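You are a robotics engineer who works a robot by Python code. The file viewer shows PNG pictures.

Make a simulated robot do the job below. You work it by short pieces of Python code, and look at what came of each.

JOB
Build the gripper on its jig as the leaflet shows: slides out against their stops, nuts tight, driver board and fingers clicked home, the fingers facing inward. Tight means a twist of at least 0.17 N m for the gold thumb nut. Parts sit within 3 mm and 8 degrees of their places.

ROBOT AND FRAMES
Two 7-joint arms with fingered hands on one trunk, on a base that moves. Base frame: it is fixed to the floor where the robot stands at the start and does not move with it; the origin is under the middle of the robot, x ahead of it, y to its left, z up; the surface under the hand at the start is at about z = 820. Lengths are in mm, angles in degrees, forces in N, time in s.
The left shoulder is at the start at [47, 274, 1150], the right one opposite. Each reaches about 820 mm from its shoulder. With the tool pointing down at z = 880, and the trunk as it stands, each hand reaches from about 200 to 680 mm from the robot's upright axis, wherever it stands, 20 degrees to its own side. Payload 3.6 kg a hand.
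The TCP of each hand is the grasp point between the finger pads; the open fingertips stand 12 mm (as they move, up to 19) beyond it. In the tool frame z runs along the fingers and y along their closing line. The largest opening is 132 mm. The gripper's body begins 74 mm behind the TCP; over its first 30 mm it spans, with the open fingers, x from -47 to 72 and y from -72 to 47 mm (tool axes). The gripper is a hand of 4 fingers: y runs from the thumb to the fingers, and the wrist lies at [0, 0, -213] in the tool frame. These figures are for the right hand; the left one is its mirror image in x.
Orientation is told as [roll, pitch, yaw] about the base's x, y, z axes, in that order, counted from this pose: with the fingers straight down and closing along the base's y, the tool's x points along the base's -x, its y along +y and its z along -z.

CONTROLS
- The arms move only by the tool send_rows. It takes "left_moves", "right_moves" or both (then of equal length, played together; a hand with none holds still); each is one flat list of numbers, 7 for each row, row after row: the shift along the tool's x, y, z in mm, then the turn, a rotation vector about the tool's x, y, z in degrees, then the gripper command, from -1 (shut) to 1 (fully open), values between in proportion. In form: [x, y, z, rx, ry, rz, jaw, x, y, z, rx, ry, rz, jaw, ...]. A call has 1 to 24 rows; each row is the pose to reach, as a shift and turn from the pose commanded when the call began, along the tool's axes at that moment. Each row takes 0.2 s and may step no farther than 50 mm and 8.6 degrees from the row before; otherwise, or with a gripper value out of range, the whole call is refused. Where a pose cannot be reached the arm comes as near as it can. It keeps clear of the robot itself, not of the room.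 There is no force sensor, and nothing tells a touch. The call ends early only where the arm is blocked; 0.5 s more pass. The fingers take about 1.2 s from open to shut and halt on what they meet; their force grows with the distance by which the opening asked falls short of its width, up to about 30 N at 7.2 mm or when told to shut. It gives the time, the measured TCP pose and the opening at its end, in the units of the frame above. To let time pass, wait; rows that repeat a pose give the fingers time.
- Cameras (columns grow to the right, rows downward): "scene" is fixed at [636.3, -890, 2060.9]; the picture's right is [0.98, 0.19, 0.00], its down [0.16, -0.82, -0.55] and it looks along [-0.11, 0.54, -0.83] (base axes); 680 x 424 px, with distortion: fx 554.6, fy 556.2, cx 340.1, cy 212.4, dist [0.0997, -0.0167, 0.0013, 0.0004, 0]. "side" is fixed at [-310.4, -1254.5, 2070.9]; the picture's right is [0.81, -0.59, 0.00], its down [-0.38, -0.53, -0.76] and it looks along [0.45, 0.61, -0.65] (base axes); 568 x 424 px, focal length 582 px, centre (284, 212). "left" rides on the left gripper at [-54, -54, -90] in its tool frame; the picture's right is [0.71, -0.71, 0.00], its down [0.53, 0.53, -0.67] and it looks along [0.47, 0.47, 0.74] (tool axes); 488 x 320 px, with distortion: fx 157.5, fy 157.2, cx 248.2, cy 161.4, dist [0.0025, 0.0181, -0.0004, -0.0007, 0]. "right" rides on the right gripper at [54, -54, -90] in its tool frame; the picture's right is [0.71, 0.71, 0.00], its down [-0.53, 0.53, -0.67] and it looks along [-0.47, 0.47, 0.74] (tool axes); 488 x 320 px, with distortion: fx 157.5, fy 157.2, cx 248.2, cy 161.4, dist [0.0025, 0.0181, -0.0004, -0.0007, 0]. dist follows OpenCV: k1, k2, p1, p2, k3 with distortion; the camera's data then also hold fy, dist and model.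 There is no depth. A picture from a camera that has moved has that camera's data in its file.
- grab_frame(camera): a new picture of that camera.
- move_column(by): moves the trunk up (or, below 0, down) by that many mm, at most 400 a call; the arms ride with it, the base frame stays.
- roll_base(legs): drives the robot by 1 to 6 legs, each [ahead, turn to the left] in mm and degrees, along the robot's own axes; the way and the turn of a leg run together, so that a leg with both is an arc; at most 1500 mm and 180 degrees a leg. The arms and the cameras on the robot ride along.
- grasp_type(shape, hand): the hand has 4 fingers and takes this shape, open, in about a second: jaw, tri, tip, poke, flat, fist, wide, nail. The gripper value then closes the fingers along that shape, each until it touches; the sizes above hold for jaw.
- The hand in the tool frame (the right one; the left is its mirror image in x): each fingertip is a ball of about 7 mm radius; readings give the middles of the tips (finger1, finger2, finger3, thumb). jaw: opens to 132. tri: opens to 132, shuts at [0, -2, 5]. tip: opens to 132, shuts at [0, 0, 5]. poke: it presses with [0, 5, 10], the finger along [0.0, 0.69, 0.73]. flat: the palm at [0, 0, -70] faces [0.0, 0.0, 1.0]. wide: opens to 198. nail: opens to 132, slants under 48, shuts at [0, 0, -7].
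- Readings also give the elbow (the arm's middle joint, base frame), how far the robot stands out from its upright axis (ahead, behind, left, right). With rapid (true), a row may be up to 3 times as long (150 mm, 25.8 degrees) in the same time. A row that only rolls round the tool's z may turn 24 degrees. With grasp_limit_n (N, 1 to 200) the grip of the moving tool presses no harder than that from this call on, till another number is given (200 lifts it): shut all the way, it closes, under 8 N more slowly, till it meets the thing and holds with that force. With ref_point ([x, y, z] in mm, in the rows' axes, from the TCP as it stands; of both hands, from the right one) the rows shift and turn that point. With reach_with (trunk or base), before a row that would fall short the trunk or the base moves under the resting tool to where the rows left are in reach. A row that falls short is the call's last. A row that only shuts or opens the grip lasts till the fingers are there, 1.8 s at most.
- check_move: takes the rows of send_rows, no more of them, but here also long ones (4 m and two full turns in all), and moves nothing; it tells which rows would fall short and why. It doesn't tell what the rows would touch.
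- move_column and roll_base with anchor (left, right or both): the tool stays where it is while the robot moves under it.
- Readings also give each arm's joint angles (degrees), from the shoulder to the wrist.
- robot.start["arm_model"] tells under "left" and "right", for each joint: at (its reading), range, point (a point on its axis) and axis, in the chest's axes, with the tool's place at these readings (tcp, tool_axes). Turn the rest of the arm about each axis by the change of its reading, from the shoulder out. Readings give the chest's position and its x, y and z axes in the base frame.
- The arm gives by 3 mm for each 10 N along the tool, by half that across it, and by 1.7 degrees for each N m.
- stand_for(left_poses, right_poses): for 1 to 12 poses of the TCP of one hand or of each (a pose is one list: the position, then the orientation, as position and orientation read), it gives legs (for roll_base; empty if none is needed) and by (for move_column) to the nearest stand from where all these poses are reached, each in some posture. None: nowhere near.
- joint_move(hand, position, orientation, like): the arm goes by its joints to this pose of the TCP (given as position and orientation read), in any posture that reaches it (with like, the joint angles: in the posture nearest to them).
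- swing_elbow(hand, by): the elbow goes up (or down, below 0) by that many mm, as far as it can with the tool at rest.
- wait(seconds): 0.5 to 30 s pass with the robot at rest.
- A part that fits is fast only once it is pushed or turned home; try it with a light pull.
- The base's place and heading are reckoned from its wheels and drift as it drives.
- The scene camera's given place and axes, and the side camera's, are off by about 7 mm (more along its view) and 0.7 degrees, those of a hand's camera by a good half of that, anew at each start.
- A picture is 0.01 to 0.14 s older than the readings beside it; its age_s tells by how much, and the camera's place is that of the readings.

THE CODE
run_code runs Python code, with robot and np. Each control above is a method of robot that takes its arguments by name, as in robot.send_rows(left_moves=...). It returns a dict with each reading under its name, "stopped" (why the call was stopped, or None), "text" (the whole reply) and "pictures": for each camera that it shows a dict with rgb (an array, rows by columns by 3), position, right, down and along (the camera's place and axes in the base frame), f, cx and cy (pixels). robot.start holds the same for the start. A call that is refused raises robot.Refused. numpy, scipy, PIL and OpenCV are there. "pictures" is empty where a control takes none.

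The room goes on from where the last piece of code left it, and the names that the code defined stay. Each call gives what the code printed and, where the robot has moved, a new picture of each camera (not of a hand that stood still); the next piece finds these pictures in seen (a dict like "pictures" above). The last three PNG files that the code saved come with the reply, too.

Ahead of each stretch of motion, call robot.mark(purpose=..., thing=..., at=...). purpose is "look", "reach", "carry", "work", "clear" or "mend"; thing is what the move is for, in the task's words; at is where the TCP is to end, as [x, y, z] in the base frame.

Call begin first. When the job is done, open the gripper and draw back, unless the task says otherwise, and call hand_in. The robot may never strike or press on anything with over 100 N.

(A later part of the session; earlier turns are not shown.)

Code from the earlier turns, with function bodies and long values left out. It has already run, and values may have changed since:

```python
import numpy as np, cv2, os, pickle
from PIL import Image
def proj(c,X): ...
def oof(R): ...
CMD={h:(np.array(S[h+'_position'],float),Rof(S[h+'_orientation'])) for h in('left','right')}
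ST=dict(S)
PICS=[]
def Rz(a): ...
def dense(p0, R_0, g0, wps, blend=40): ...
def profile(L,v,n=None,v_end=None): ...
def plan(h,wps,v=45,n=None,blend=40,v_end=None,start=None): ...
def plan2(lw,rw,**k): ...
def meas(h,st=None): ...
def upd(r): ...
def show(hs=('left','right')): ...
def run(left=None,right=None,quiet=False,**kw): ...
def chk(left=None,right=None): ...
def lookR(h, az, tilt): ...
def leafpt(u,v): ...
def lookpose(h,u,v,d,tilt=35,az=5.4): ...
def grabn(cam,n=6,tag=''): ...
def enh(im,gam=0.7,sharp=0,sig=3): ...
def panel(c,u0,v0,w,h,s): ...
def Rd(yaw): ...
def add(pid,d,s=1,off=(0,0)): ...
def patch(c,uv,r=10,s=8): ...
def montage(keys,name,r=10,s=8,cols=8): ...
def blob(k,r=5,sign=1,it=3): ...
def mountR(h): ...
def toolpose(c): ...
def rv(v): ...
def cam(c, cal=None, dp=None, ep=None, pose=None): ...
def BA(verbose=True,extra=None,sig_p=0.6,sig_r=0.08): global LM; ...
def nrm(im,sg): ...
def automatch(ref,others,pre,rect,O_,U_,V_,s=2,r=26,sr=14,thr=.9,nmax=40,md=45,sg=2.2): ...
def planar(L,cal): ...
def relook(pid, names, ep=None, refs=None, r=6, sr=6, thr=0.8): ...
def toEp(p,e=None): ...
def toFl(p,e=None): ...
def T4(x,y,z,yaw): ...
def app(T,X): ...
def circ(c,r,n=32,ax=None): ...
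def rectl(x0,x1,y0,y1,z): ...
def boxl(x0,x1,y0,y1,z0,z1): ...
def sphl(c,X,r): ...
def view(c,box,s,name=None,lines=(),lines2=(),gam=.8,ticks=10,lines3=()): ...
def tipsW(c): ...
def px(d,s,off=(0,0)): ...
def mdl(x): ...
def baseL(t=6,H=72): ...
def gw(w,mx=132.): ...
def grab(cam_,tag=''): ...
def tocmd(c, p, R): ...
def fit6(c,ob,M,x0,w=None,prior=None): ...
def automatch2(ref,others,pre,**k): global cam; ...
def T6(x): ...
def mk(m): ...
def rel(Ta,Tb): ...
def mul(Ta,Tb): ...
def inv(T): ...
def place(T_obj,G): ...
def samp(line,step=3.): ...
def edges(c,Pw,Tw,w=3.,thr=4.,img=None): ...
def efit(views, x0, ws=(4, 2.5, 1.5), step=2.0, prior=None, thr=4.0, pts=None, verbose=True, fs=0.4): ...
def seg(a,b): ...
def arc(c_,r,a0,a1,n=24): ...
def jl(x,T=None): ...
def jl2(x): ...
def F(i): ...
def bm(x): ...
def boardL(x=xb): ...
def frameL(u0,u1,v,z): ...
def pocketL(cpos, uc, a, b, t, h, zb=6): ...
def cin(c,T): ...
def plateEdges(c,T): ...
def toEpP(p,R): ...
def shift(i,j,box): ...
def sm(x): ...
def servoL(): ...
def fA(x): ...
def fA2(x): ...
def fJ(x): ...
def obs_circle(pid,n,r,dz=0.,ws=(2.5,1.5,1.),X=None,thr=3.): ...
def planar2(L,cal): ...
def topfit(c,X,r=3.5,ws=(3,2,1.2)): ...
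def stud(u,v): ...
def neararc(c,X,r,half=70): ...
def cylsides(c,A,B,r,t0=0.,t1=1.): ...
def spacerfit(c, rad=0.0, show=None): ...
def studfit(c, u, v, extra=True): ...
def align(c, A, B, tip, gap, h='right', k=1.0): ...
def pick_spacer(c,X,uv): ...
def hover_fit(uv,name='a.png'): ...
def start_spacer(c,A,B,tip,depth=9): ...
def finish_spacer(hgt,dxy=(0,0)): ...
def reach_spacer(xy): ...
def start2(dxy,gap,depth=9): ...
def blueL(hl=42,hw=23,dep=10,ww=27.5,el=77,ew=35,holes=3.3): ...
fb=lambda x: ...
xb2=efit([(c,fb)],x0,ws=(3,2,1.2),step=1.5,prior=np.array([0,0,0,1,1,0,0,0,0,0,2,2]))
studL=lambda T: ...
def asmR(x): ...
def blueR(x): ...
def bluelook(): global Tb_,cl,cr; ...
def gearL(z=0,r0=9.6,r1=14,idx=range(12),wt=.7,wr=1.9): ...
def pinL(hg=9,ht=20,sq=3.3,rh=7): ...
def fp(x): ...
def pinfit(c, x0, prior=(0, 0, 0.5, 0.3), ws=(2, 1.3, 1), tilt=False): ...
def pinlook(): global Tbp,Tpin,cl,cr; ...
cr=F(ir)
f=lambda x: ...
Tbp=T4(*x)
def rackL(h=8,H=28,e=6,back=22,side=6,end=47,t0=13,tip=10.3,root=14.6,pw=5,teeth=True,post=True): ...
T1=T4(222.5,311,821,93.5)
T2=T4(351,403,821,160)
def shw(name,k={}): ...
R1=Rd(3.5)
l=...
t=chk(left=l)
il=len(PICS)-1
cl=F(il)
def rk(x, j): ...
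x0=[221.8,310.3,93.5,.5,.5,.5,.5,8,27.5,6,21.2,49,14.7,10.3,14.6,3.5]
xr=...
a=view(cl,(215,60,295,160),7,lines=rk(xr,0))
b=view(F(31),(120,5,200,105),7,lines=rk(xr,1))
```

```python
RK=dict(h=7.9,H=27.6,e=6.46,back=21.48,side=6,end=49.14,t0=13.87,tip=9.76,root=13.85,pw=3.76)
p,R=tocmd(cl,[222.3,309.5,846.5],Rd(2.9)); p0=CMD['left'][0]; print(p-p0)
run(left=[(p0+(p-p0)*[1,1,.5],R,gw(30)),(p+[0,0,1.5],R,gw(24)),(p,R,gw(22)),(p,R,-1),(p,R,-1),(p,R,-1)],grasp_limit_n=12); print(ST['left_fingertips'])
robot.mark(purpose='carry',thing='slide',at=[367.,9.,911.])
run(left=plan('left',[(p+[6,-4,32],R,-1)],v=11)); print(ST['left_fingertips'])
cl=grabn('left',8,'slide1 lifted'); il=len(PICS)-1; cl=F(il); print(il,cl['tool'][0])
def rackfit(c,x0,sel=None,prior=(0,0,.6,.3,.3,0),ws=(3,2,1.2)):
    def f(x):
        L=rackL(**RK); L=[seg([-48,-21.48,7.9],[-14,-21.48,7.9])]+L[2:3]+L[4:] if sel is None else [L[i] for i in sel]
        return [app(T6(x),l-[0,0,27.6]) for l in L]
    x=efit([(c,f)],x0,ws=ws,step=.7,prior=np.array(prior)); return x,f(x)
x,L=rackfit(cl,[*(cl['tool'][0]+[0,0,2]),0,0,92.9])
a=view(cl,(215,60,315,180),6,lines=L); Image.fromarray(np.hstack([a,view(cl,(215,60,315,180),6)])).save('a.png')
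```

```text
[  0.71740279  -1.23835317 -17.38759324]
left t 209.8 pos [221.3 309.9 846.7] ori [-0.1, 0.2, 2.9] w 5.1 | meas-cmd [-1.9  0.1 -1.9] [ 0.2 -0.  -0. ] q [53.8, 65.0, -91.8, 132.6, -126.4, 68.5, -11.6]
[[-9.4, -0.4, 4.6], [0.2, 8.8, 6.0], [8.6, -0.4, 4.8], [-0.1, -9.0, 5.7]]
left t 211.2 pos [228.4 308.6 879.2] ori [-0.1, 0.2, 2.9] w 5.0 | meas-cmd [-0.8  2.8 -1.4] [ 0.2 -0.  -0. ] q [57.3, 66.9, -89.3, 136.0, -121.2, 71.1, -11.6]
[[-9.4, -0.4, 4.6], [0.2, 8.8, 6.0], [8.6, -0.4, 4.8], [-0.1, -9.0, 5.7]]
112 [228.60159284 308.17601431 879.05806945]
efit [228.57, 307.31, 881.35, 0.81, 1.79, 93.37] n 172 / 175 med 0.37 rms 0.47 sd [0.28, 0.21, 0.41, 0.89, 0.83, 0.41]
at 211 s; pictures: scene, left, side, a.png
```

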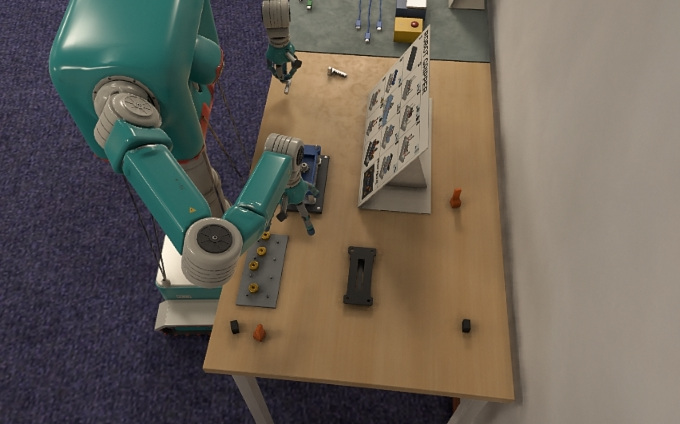

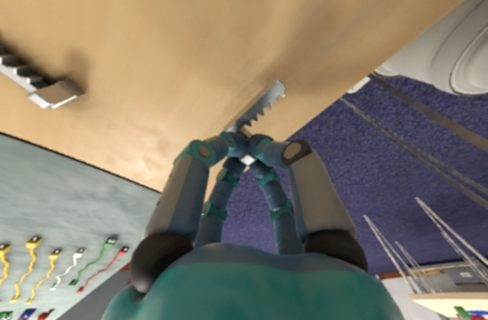

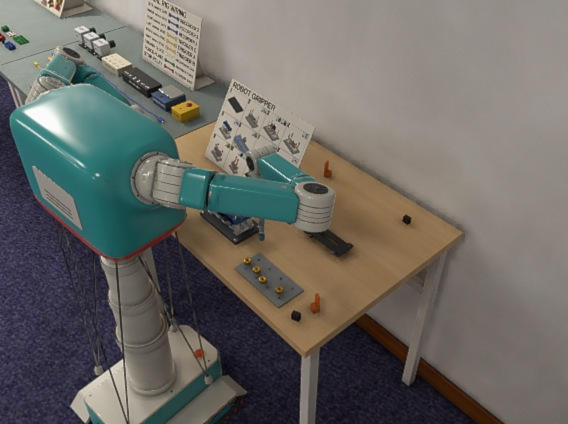

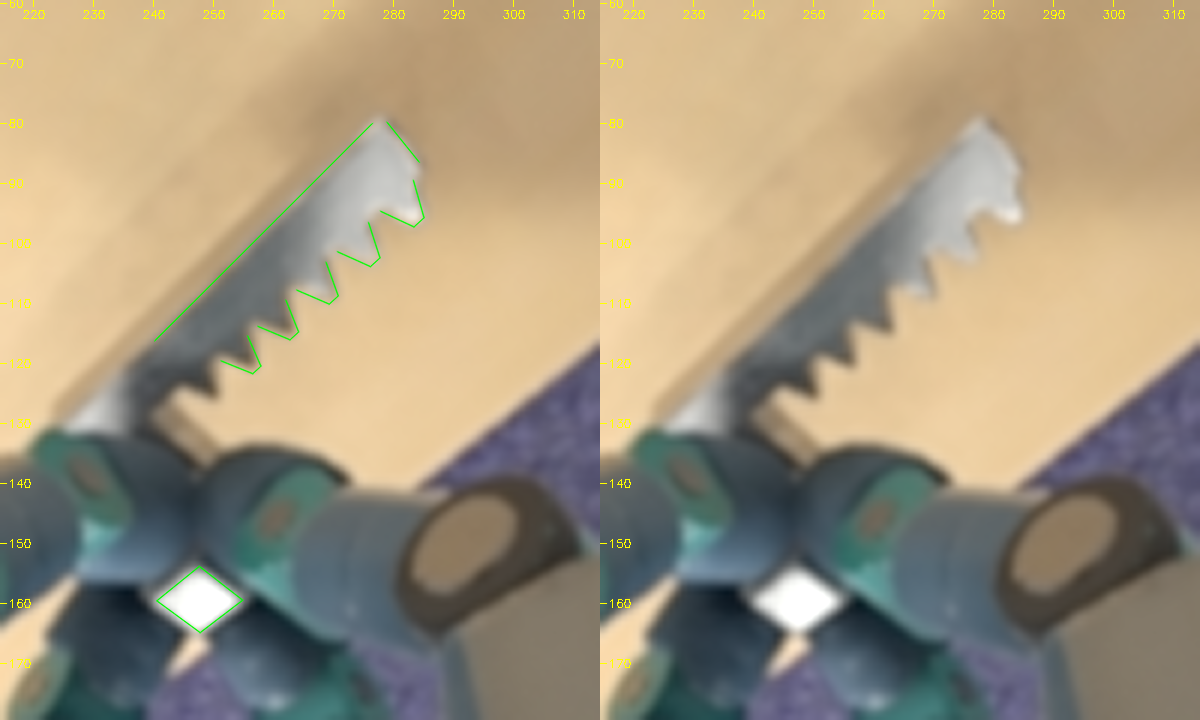

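```python
Gs=rel(cl['tool'],T6([228.45,307.6,881.2,0.3,0.6,93.2])); print(Gs[0])
TBL=T4(372.0,-27.2,894.4,95.45)   # guide plate top, as the left camera sees it
pe,Re=place(mul(TBL,T4(36.0,-0.5,11.5+27.6,0)),Gs); print(pe,oof(Re))
l=plan('left',[([275,245,925],None,-1),([355,70,952],Re,-1),([pe[0],pe[1],948],Re,-1),(pe,Re,-1)],v=40,blend=25,v_end=4)
print(len(l)); t=chk(left=l)
if 'every row' in t: r=run(left=l)
def plateL(x): return [app(T4(*x),l) for l in blueL(*xb2[6:],holes=0)[:-1]+[circ([a,b,12.5],2.3) for a in(-66,66) for b in(-25,25)]]
def slidelook(box=(160,20,380,170),s=5.5):
    global cl,cr,Tbp,Tsl
    cl=grabn('left',8,'slide over trough'); il=len(PICS)-1; cl=F(il)
    cr=grabn('right',6,'slide over trough'); ir=len(PICS)-1; cr=F(ir); print(il,ir)
    x=efit([(cl,plateL)],[*TBL[0],95.45],ws=(2.5,1.5,1.),step=1.5); Tbp=T4(*x)
    Tsl=mul(cl['tool'],Gs); Q=rel(Tbp,Tsl); print('post foot',app(Q,[0,0,-27.6]).round(2),'mesh',app(Q,[-36,0,-27.6]).round(2),'yaw',round(np.degrees(np.arctan2(Q[1][1,0],Q[1][0,0])),2))
    view(cl,box,s,'a.png',lines=plateL(x),lines2=[app(Tsl,l-[0,0,27.6]) for l in rackL(**RK)],lines3=[app(Tbp,l-[0,0,9.7]) for l in pinL(8.3,19.5)])
    view(cr,(220,180,272,235),14,'b.png',lines2=[app(Tsl,l-[0,0,27.6]) for l in rackL(**RK)],gam=.6)
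slidelook()
```

```text
[ 0.18995549 -0.57214967 -2.13990678]
[369.23028735   9.25594177 931.35678776] [-0.45377274 -0.33823026  5.17362859]
12
every row is in reach
left t 214.0 pos [369.4   9.4 930.4] ori [-0.3, -0.5, 5.2] w 4.2 | meas-cmd [ 0.2  0.1 -1. ] [ 0.2 -0.1  0. ] q [78.3, 9.3, -80.5, 88.8, -104.3, 83.3, -1.2]
113 114
efit [372.43, -27.24, 894.43, 95.91] n 283 / 452 med 0.28 rms 0.41 sd [0.05, 0.05, 0.11, 0.06]
post foot [35.73 -1.25 10.72] mesh [-0.27 -0.96 10.62] yaw -0.46
at 214 s; pictures: scene, left, side, a.png, b.png
```

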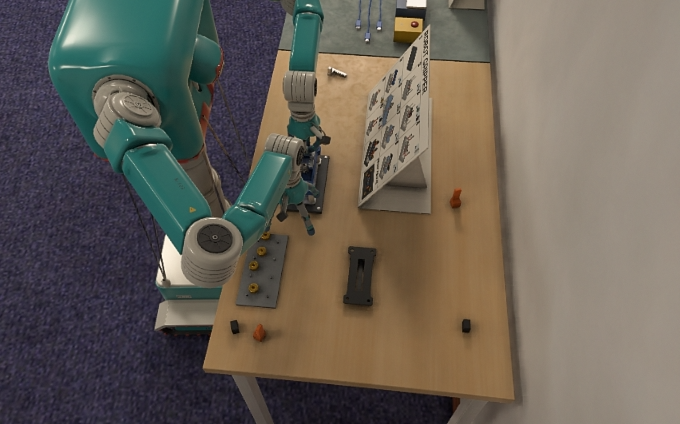

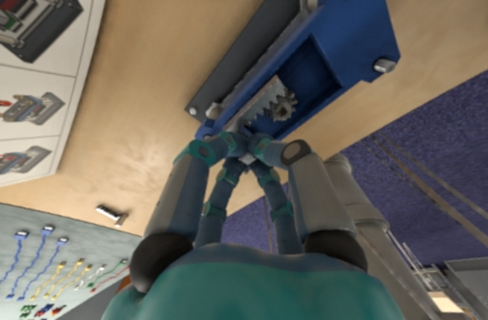

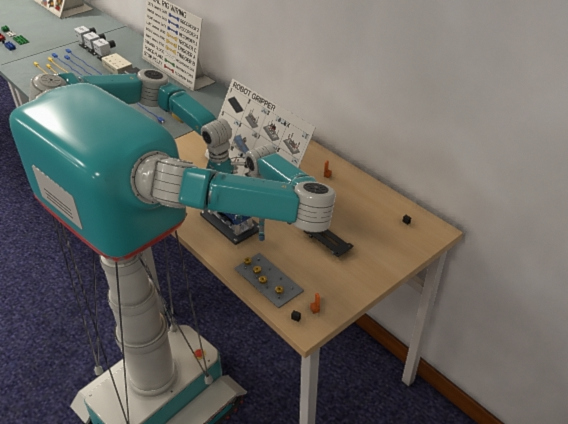

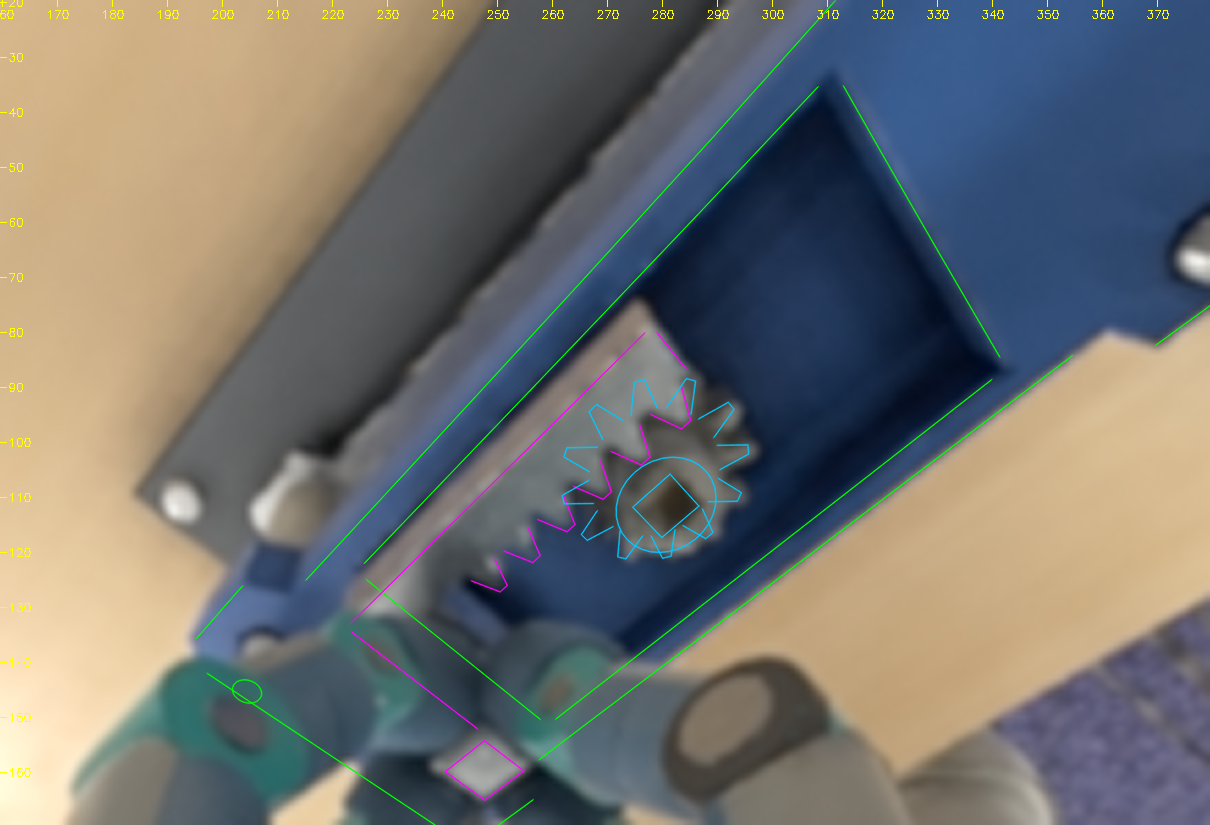

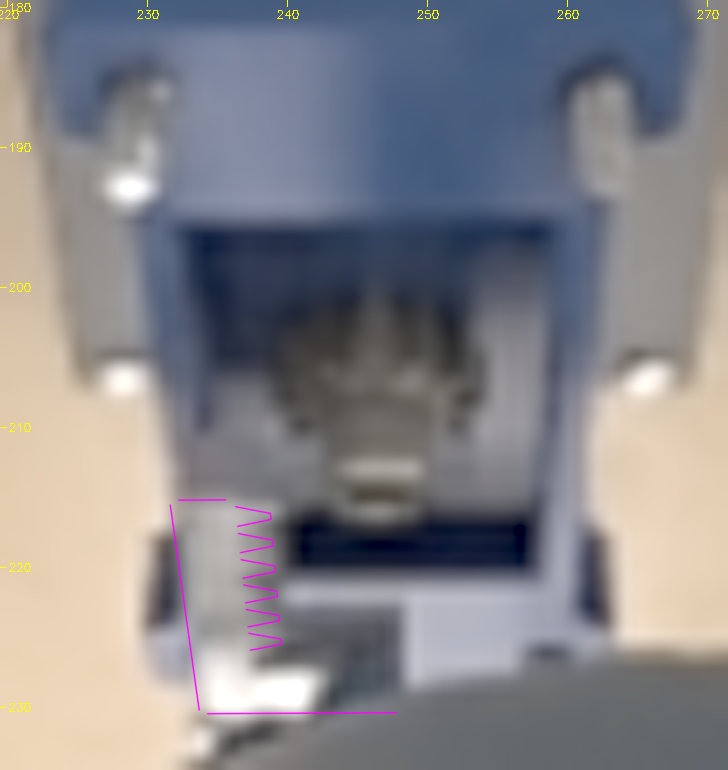

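```python
def nudge(h,du=0,dv=0,dz=0,dyaw=0):
    p,R=CMD[h]; return p+Rz(95.4)@np.array([du,dv,dz]),Rz(dyaw)@R
p,R=nudge('left',0.3,0.6,-9,0.15)
run(left=plan('left',[(p,R,-1)],v=4.5))
slidelook((215,50,345,170),8)
```

```text
left t 215.3 pos [367.4   8.9 920. ] ori [-0.3, -0.5, 5.2] w 4.5 | meas-cmd [-1.2 -0.6 -2.4] [ 0.2 -0.1 -0.1] q [77.5, 9.1, -81.3, 88.4, -105.1, 82.4, -1.4]
115 116
efit [371.4, -27.96, 893.96, 95.82] n 283 / 452 med 0.3 rms 0.44 sd [0.05, 0.04, 0.09, 0.05]
post foot [36.35 -0.28  0.72] mesh [ 0.35 -0.02  0.61] yaw -0.4
at 215 s; pictures: scene, left, side, a.png, b.png
```

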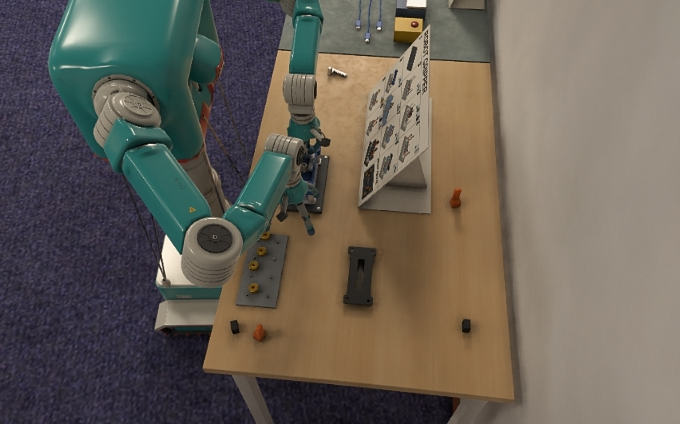

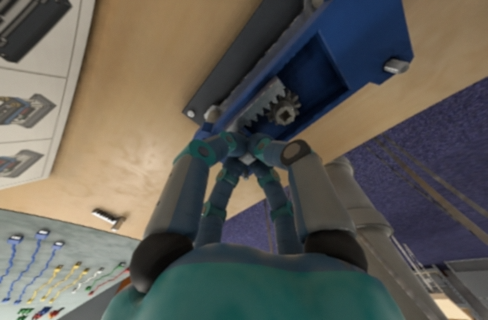

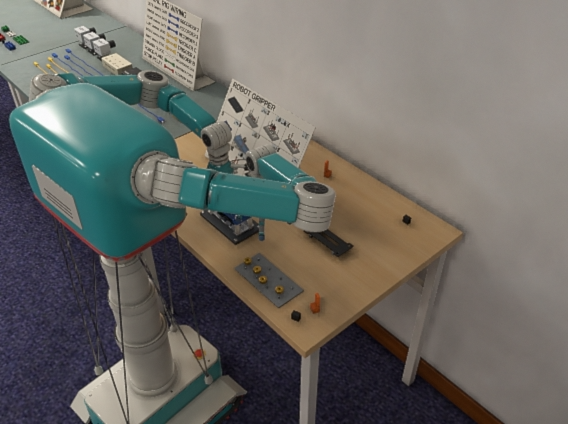

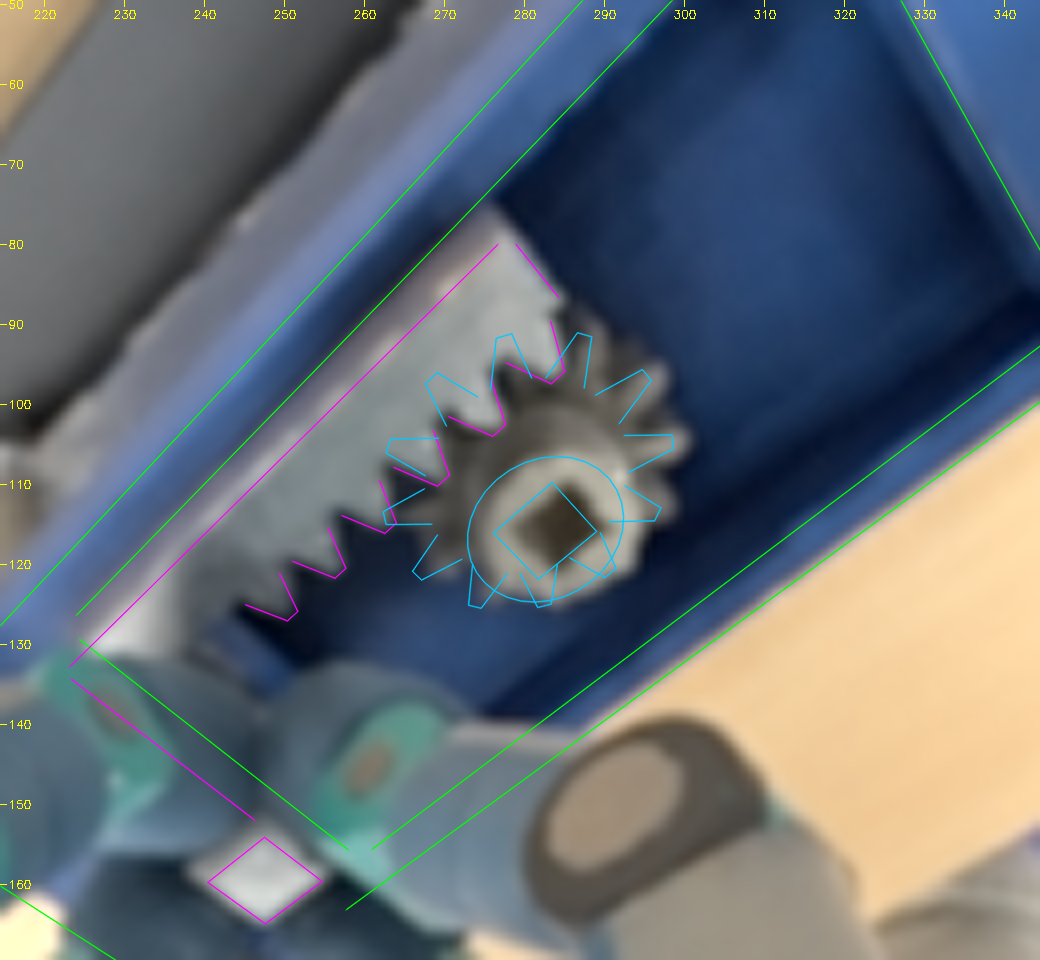

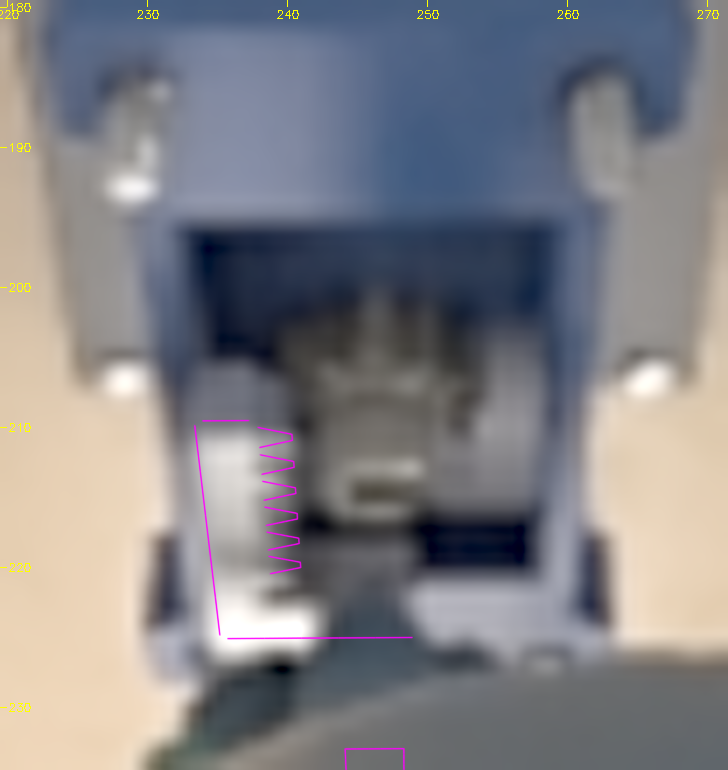

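```python
def pinion_in(c,Tb,idx,x0=(-.5,.4,0,-9.2)):
    f=lambda x:[app(mul(Tb,T4(x[0],x[1],x[3],x[2])),l) for l in gearL(8.3,idx=idx)+[rectl(-3.25,3.25,-3.25,3.25,19.5),circ([0,0,19.5],7)]]
    x=efit([(c,f)],list(x0),ws=(2,1.3,1),step=.5,prior=np.array([0,0,.2,2.])); return x,f(x)
def rack_in(c,Tb,Q,idx=range(3,9),back=(-47,-3)):
    yw=np.degrees(np.arctan2(Q[1][1,0],Q[1][0,0])); L0=rackL(**RK)
    f=lambda x:[app(mul(Tb,T4(*x)),l-[0,0,27.6]) for l in [L0[i] for i in idx]+[L0[2],L0[-1]]+([seg([back[0],-21.48,7.9],[back[1],-21.48,7.9])] if back else [])]
    x=efit([(c,f)],[*Q[0],yw],ws=(2,1.3,1),step=.5,prior=np.array([0,0,2.,.3])); return x,f(x)
xq,Lq=pinion_in(cl,Tbp,[0,1,2,3,4,5,6]); xr_,Lr=rack_in(cl,Tbp,rel(Tbp,Tsl))
print('gap centre',app(T4(*xr_),[-35.86,-12,-27.6]).round(2),'pinion tooth',app(T4(xq[0],xq[1],xq[3],xq[2]),[0,-12,8.3]).round(2))
a=view(cl,(235,65,310,135),9,lines=Lq,lines2=Lr,gam=.55); Image.fromarray(np.hstack([a,view(cl,(235,65,310,135),9,gam=.5)])).save('a.png')
c=F(109); Tb9=T4(372.35,-26.62,894.1,95.44); xq9,L=pinion_in(c,Tb9,[5,6,7,8,9,10,11,0,1,2],x0=(-1,.7,0,-9.2))
```

```text
efit [-1.32, 0.67, -0.19, -9.28] n 259 / 287 med 0.22 rms 0.33 sd [0.04, 0.1, 0.28, 0.19]
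efit [35.77, -0.8, 29.01, 0.25] n 257 / 279 med 0.22 rms 0.41 sd [0.05, 0.1, 0.18, 0.11]
gap centre [ -0.04 -12.96   1.41] pinion tooth [ -1.36 -11.33  -0.98]
efit [0.21, 0.4, 0.94, -7.71] n 328 / 350 med 0.24 rms 0.34 sd [0.22, 0.17, 0.26, 0.45]
at 215 s; pictures: a.png
```

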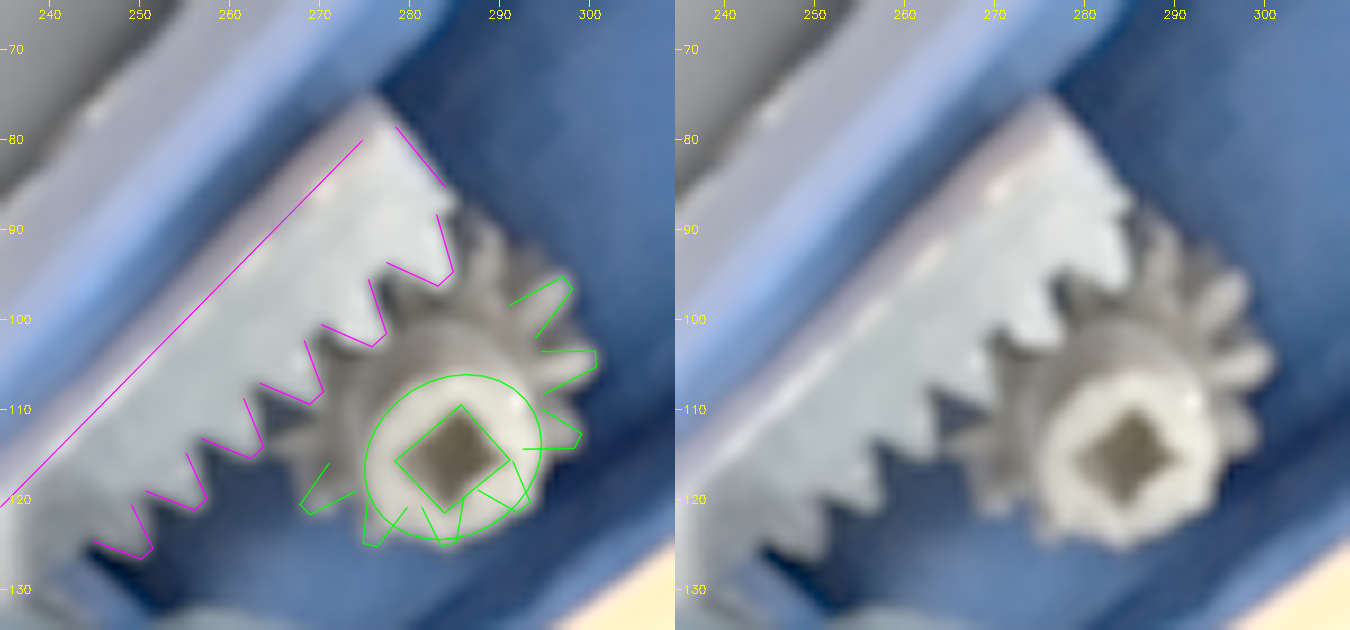

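```python
p,R=nudge('left',-1.1,0.65,0,0)
run(left=[(p,R,-1),(p,R,-1),(p-[0,0,1.5],R,-1),(p-[0,0,3.5],R,-1),(p-[0,0,5.5],R,-1)]); print(ST['left_fingertips'])
slidelook((215,50,345,170),8)
xq,Lq=pinion_in(cl,Tbp,[0,1,2,3,4,5,6],x0=(-1,.6,0,-9.2)); xr_,Lr=rack_in(cl,Tbp,rel(Tbp,Tsl))
print('gap centre',app(T4(*xr_),[-35.86,-12,-27.6]).round(2),'pinion tooth',app(T4(xq[0],xq[1],xq[3],xq[2]),[0,-12,8.3]).round(2))
a=view(cl,(225,65,320,175),7,lines=Lq,lines2=[app(Tsl,l-[0,0,27.6]) for l in rackL(**RK)],gam=.55); Image.fromarray(np.hstack([a,view(cl,(225,65,320,175),7,gam=.5)])).save('a.png')
```

```text
left t 216.8 pos [367.2   9.7 915. ] ori [-0.3, -0.5, 5.2] w 3.7 | meas-cmd [-0.9  1.4 -1.9] [ 0.2 -0.1 -0.1] q [77.0, 8.7, -81.8, 87.8, -105.6, 81.9, -1.5]
[[-7.1, -0.8, 3.9], [-0.6, 5.9, 3.9], [7.7, 0.1, 3.7], [-0.2, -6.8, 4.2]]
117 118
efit [372.02, -26.81, 894.74, 95.21] n 266 / 452 med 0.29 rms 0.42 sd [0.05, 0.05, 0.09, 0.05]
post foot [35.56  1.13 -5.21] mesh [-0.44  0.99 -5.31] yaw 0.23
efit [-1.52, 0.7, 0.28, -8.57] n 266 / 287 med 0.25 rms 0.37 sd [0.06, 0.18, 0.25, 0.33]
efit [34.84, -0.04, 25.09, 0.46] n 275 / 279 med 0.23 rms 0.33 sd [0.05, 0.08, 0.14, 0.11]
gap centre [ -0.92 -12.33  -2.51] pinion tooth [ -1.46 -11.3   -0.27]
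at 217 s; pictures: scene, left, side, b.png, a.png
```

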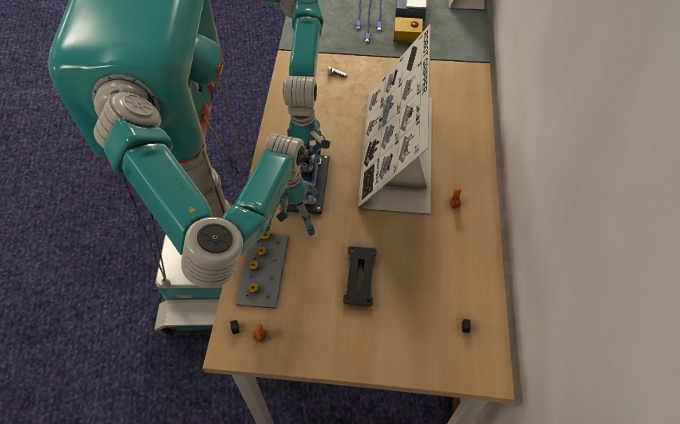

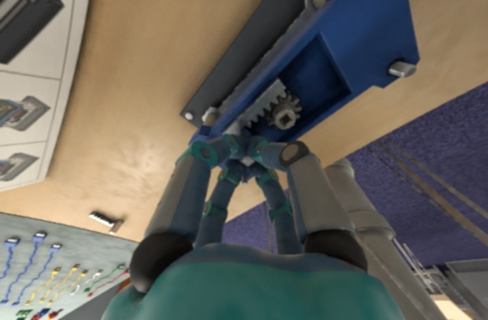

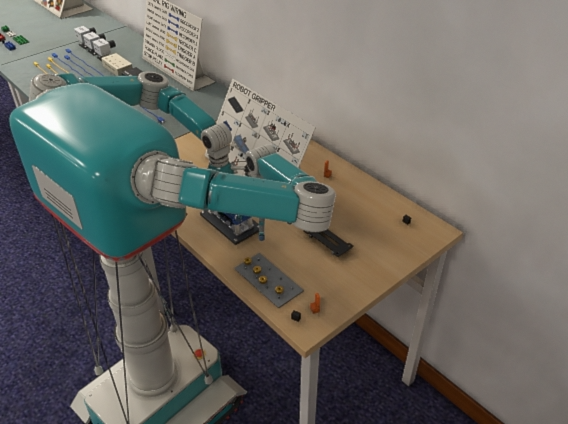

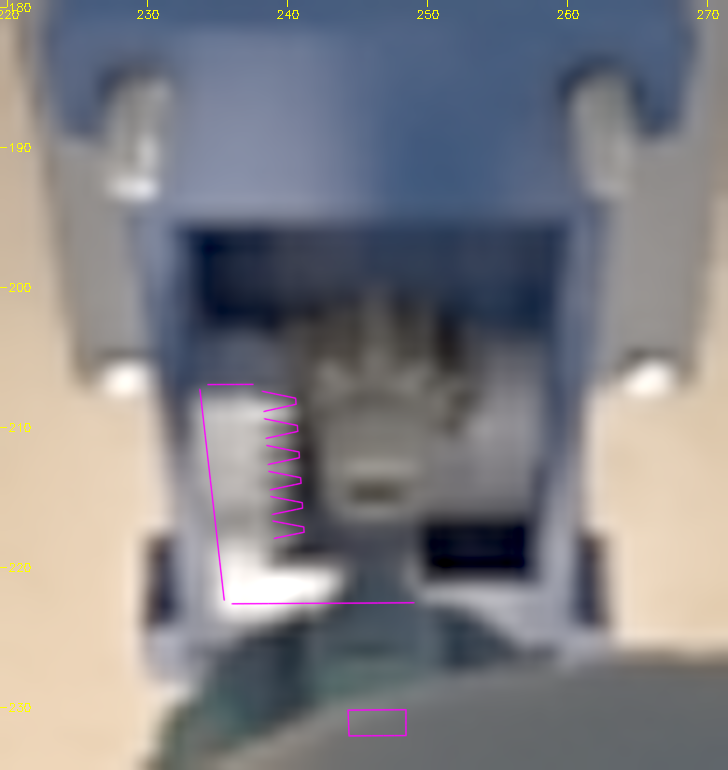

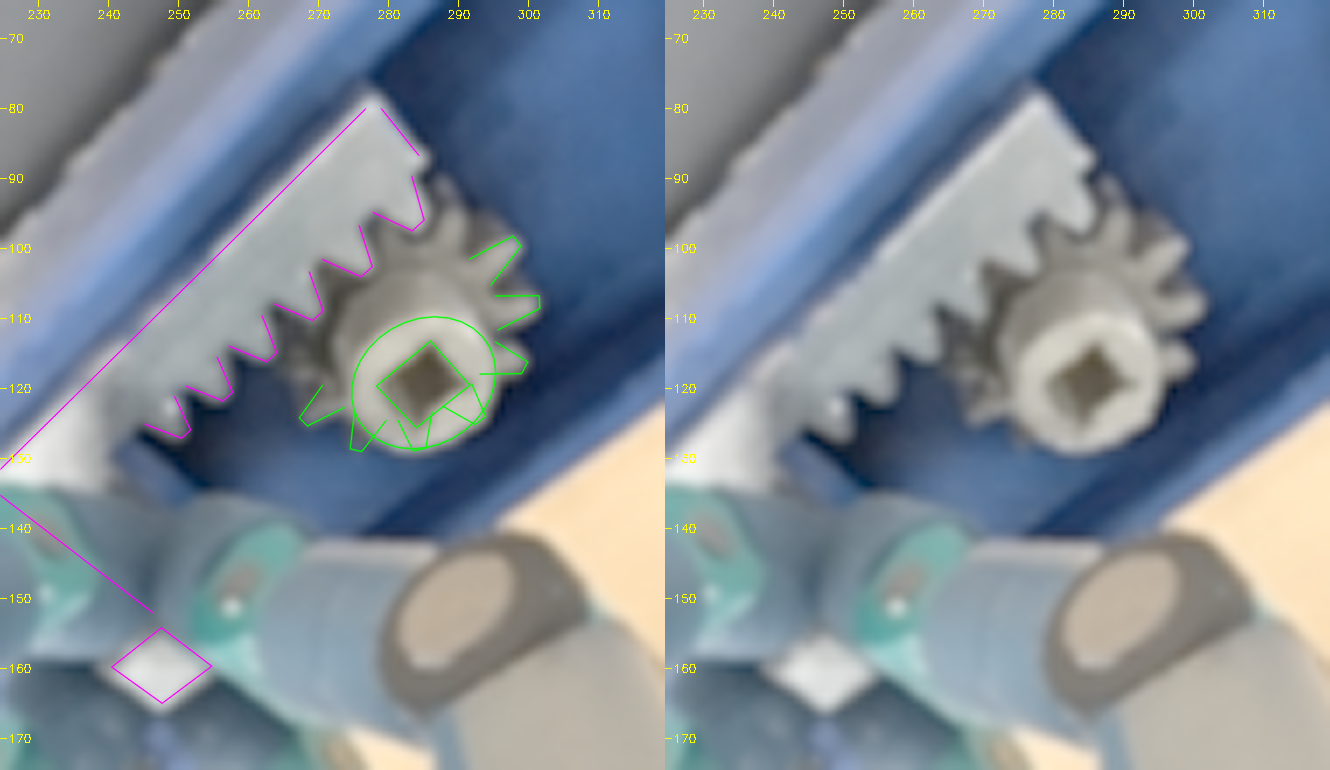

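```python
def slide2(idx=[0,1,2,3,4,5,6]):
    global xq,xr_
    slidelook((215,50,345,170),8)
    xq,Lq=pinion_in(cl,Tbp,idx,x0=(-1,.6,0,-9.)); xr_,Lr=rack_in(cl,Tbp,rel(Tbp,Tsl))
    print('gap centre',app(T4(*xr_),[-35.86,-12,-27.6]).round(2),'pinion tooth',app(T4(xq[0],xq[1],xq[3],xq[2]),[0,-12,8.3]).round(2))
    a=view(cl,(225,65,320,175),7,lines=Lq,lines2=[app(Tsl,l-[0,0,27.6]) for l in rackL(**RK)],gam=.55); Image.fromarray(np.hstack([a,view(cl,(225,65,320,175),7,gam=.5)])).save('a.png')
p,R=nudge('left',-0.2,-0.1,0,0)
run(left=[(p-[0,0,1.5],R,-1),(p-[0,0,3.2],R,-1),(p-[0,0,4.8],R,-1)]); print(ST['left_fingertips'])
slide2()
```

```text
left t 217.9 pos [367.4   8.9 911.4] ori [-0.3, -0.5, 5.2] w 3.8 | meas-cmd [-0.8  0.7 -0.7] [ 0.2 -0.1 -0.1] q [76.8, 8.5, -82.1, 87.5, -105.9, 81.6, -1.6]
[[-7.1, -0.8, 3.9], [0.9, 5.6, 4.6], [7.7, 0.1, 3.7], [-0.2, -6.8, 4.2]]
119 120
efit [371.41, -26.84, 894.55, 95.22] n 289 / 452 med 0.23 rms 0.39 sd [0.04, 0.04, 0.07, 0.04]
post foot [35.35  1.32 -8.6 ] mesh [-0.65  1.18 -8.67] yaw 0.22
efit [-1.3, 0.73, -0.04, -8.65] n 266 / 287 med 0.24 rms 0.33 sd [0.06, 0.16, 0.24, 0.28]
efit [34.57, 0.37, 21.65, 0.72] n 276 / 279 med 0.13 rms 0.27 sd [0.05, 0.07, 0.13, 0.1]
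gap centre [ -1.14 -12.08  -5.95] pinion tooth [ -1.31 -11.27  -0.35]
at 218 s; pictures: scene, left, side, b.png, a.png
```

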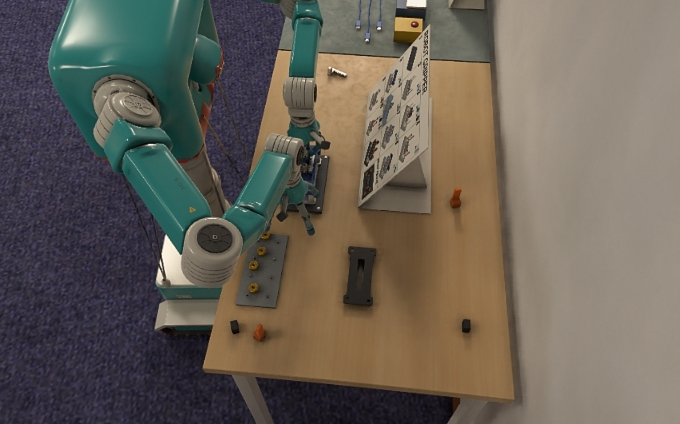

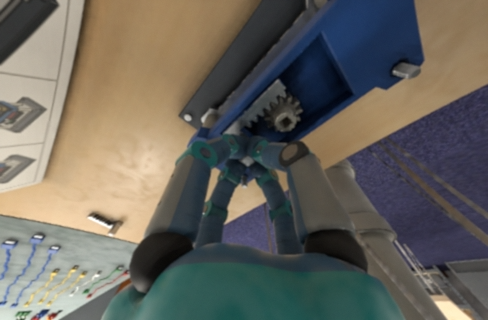

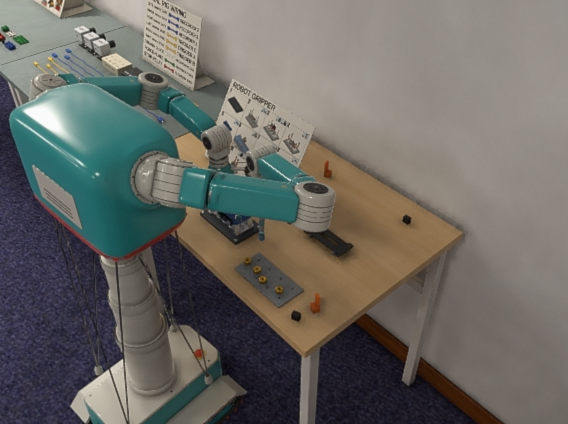

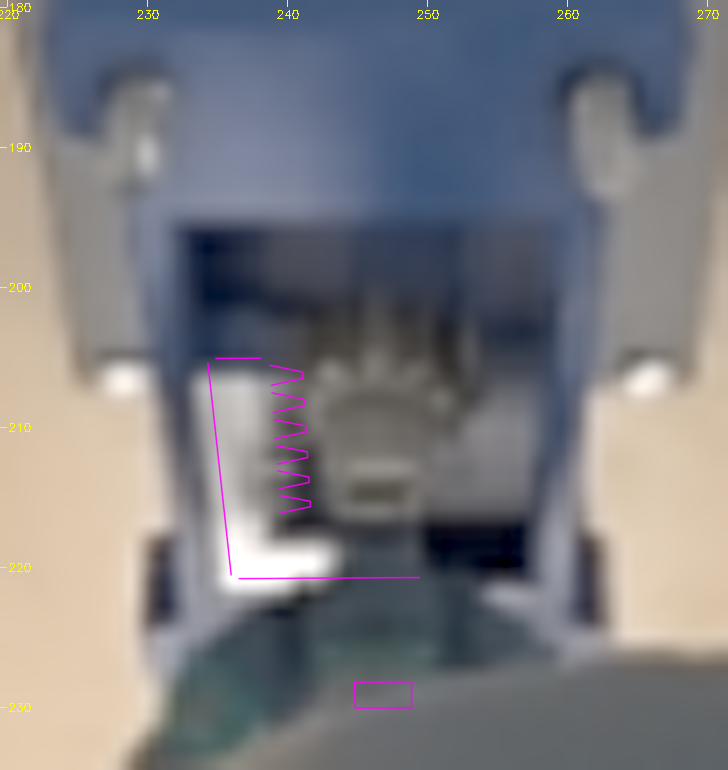

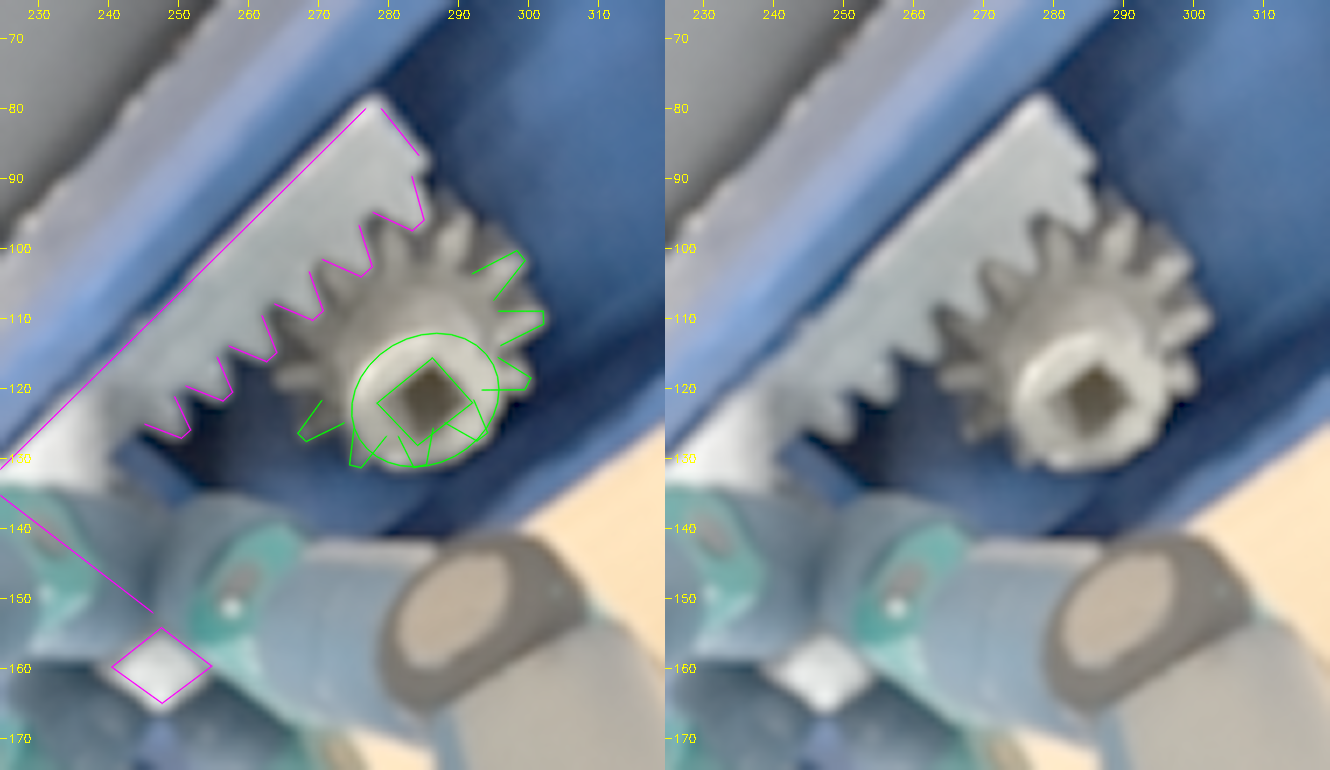

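```python
p,R=nudge('left',0.2,-0.2,0,0)
run(left=[(p-[0,0,1.4],R,-1),(p-[0,0,2.8],R,-1)]); print(ST['left_fingertips'])
p,R=CMD['left']
robot.mark(purpose='clear',thing='slide',at=[float(p[0]),float(p[1]),945.])
run(left=[(p+[0,0,.7],R,gw(22))]+plan('left',[(p+[0,0,14],R,gw(26)),(p+[0,4,36],Rd(2),gw(56))],v=16,blend=8,start=(p+[0,0,.7],R,gw(22))))
cl=grabn('left',8,'slide A placed'); il=len(PICS)-1; cl=F(il)
cr=grabn('right',8,'slide A placed'); ir=len(PICS)-1; cr=F(ir); print(il,ir)
x=efit([(cl,plateL)],[*TBL[0],95.45],ws=(2.5,1.5,1.),step=1.5); Tbp=T4(*x)
xq,Lq=pinion_in(cl,Tbp,range(12),x0=(-1,.6,0,-9.)); xr_,Lr=rack_in(cl,Tbp,T4(34.8,0,18.6,0))
view(cl,(215,40,335,160),8,'a.png',lines=plateL(x),lines2=Lr,lines3=Lq,gam=.6)
view(cr,(220,180,272,235),14,'b.png',gam=.6)
```

```text
left t 218.8 pos [368.1   9.  909.3] ori [-0.3, -0.5, 5.2] w 3.5 | meas-cmd [-0.3  0.6  0. ] [ 0.2 -0.1 -0.1] q [76.6, 8.5, -82.3, 87.2, -106.0, 81.4, -1.8]
[[-7.1, -0.8, 3.9], [0.9, 5.6, 4.6], [6.4, -0.2, 3.4], [-0.2, -6.8, 4.2]]
left t 221.2 pos [367.9  12.8 944.3] ori [0.0, -0.2, 2.2] w 54.9 | meas-cmd [-0.5  0.4 -1. ] [ 0.  -0.2  0.2] q [79.7, 10.3, -79.6, 90.0, -102.4, 84.4, -3.9]
121 122
efit [371.91, -26.72, 893.2, 95.54] n 331 / 452 med 0.37 rms 0.46 sd [0.05, 0.05, 0.1, 0.06]
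efit [-0.6, 0.97, -0.62, -9.22] n 371 / 392 med 0.24 rms 0.37 sd [0.04, 0.1, 0.18, 0.26]
efit [34.85, -0.82, 20.64, -0.27] n 261 / 279 med 0.17 rms 0.31 sd [0.06, 0.1, 0.29, 0.12]
at 221 s; pictures: scene, left, side, a.png, b.png
```

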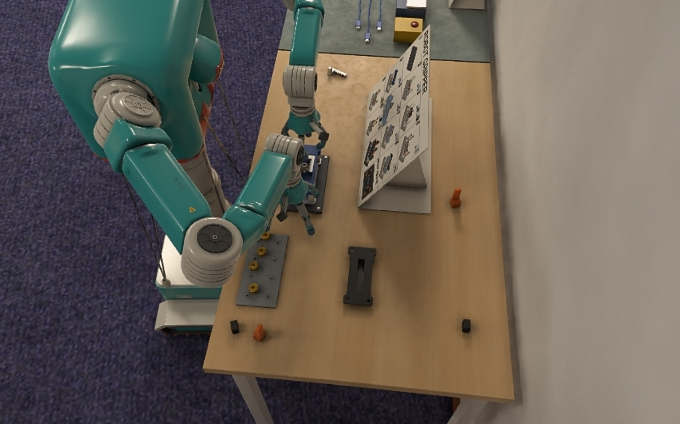

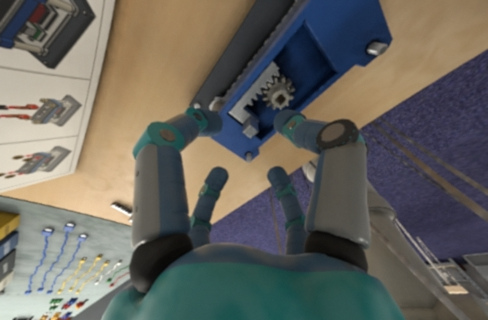

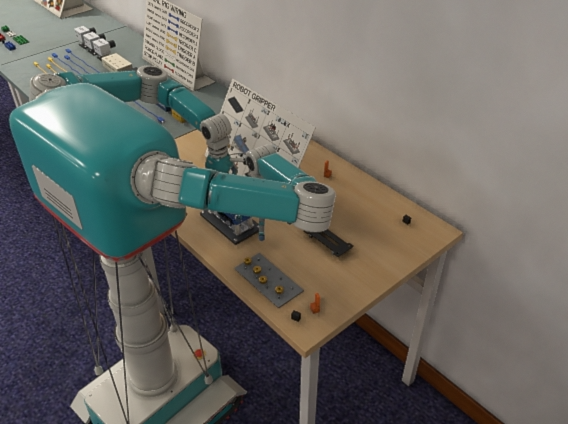

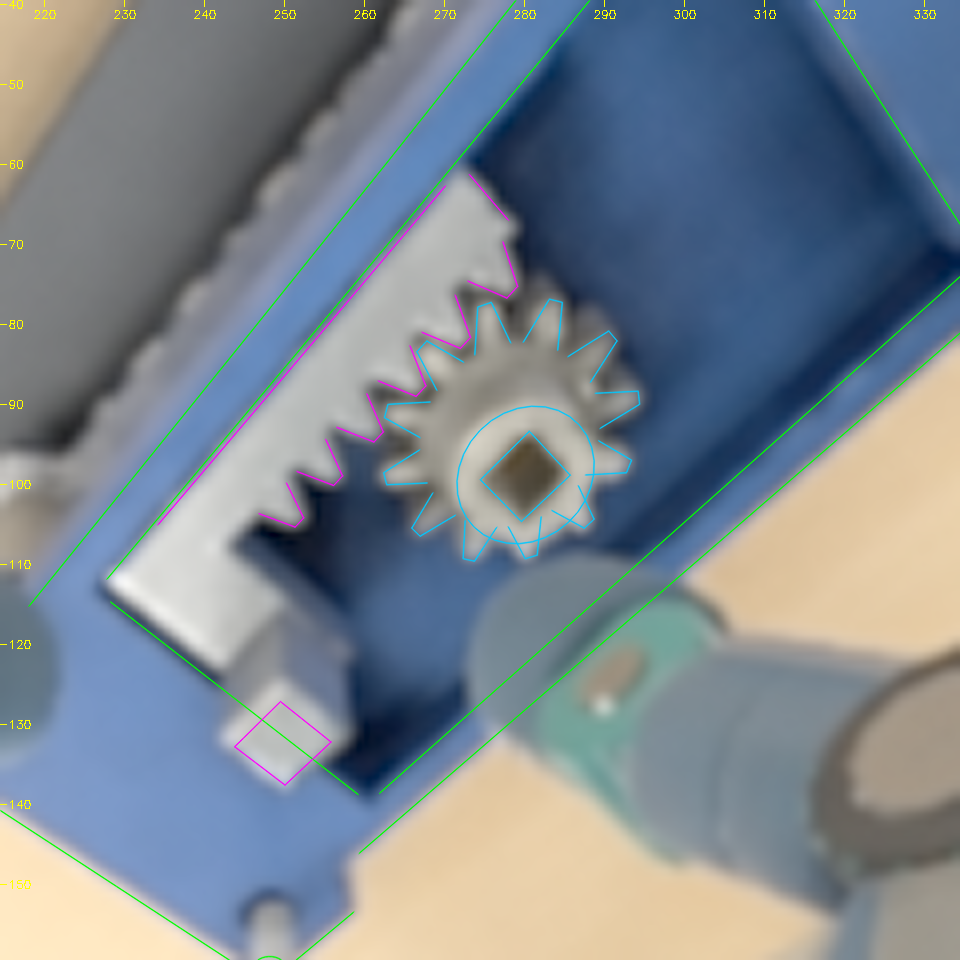

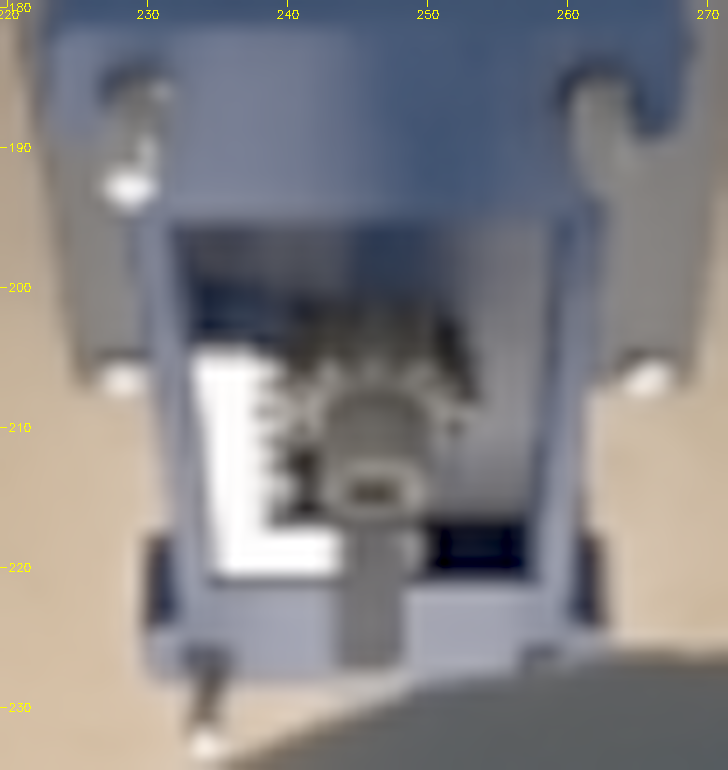

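```python
robot.mark(purpose='reach',thing='slide',at=[351.,403.,848.])
R2=Rd(-20.5)
l=plan('left',[([362,150,945],Rd(-8),gw(46)),([351,402.5,912],R2,gw(36)),([351,402.5,866],R2,gw(36))],v=45,blend=30,v_end=7)
print(len(l)); t=chk(left=l)
if 'every row' in t: r=run(left=l)
cl=grabn('left',8,'slide2 hover'); il=len(PICS)-1; cl=F(il); print(il,cl['tool'][0])
a=view(cl,(180,70,300,180),6,lines=[app(T2,l) for l in rackL(**RK)])
Image.fromarray(np.hstack([a,view(cl,(180,70,300,180),6)])).save('a.png')
```

```text
12
every row is in reach
left t 224.0 pos [350.4 403.2 865.3] ori [0.1, 0.0, -20.5] w 34.9 | meas-cmd [-0.6  0.7 -0.7] [ 0.1 -0.  -0. ] q [59.4, 66.7, -84.1, 105.9, -104.5, 64.1, -66.7]
123 [350.44714074 402.93582452 866.30425973]
at 224 s; pictures: scene, left, side, a.png
```

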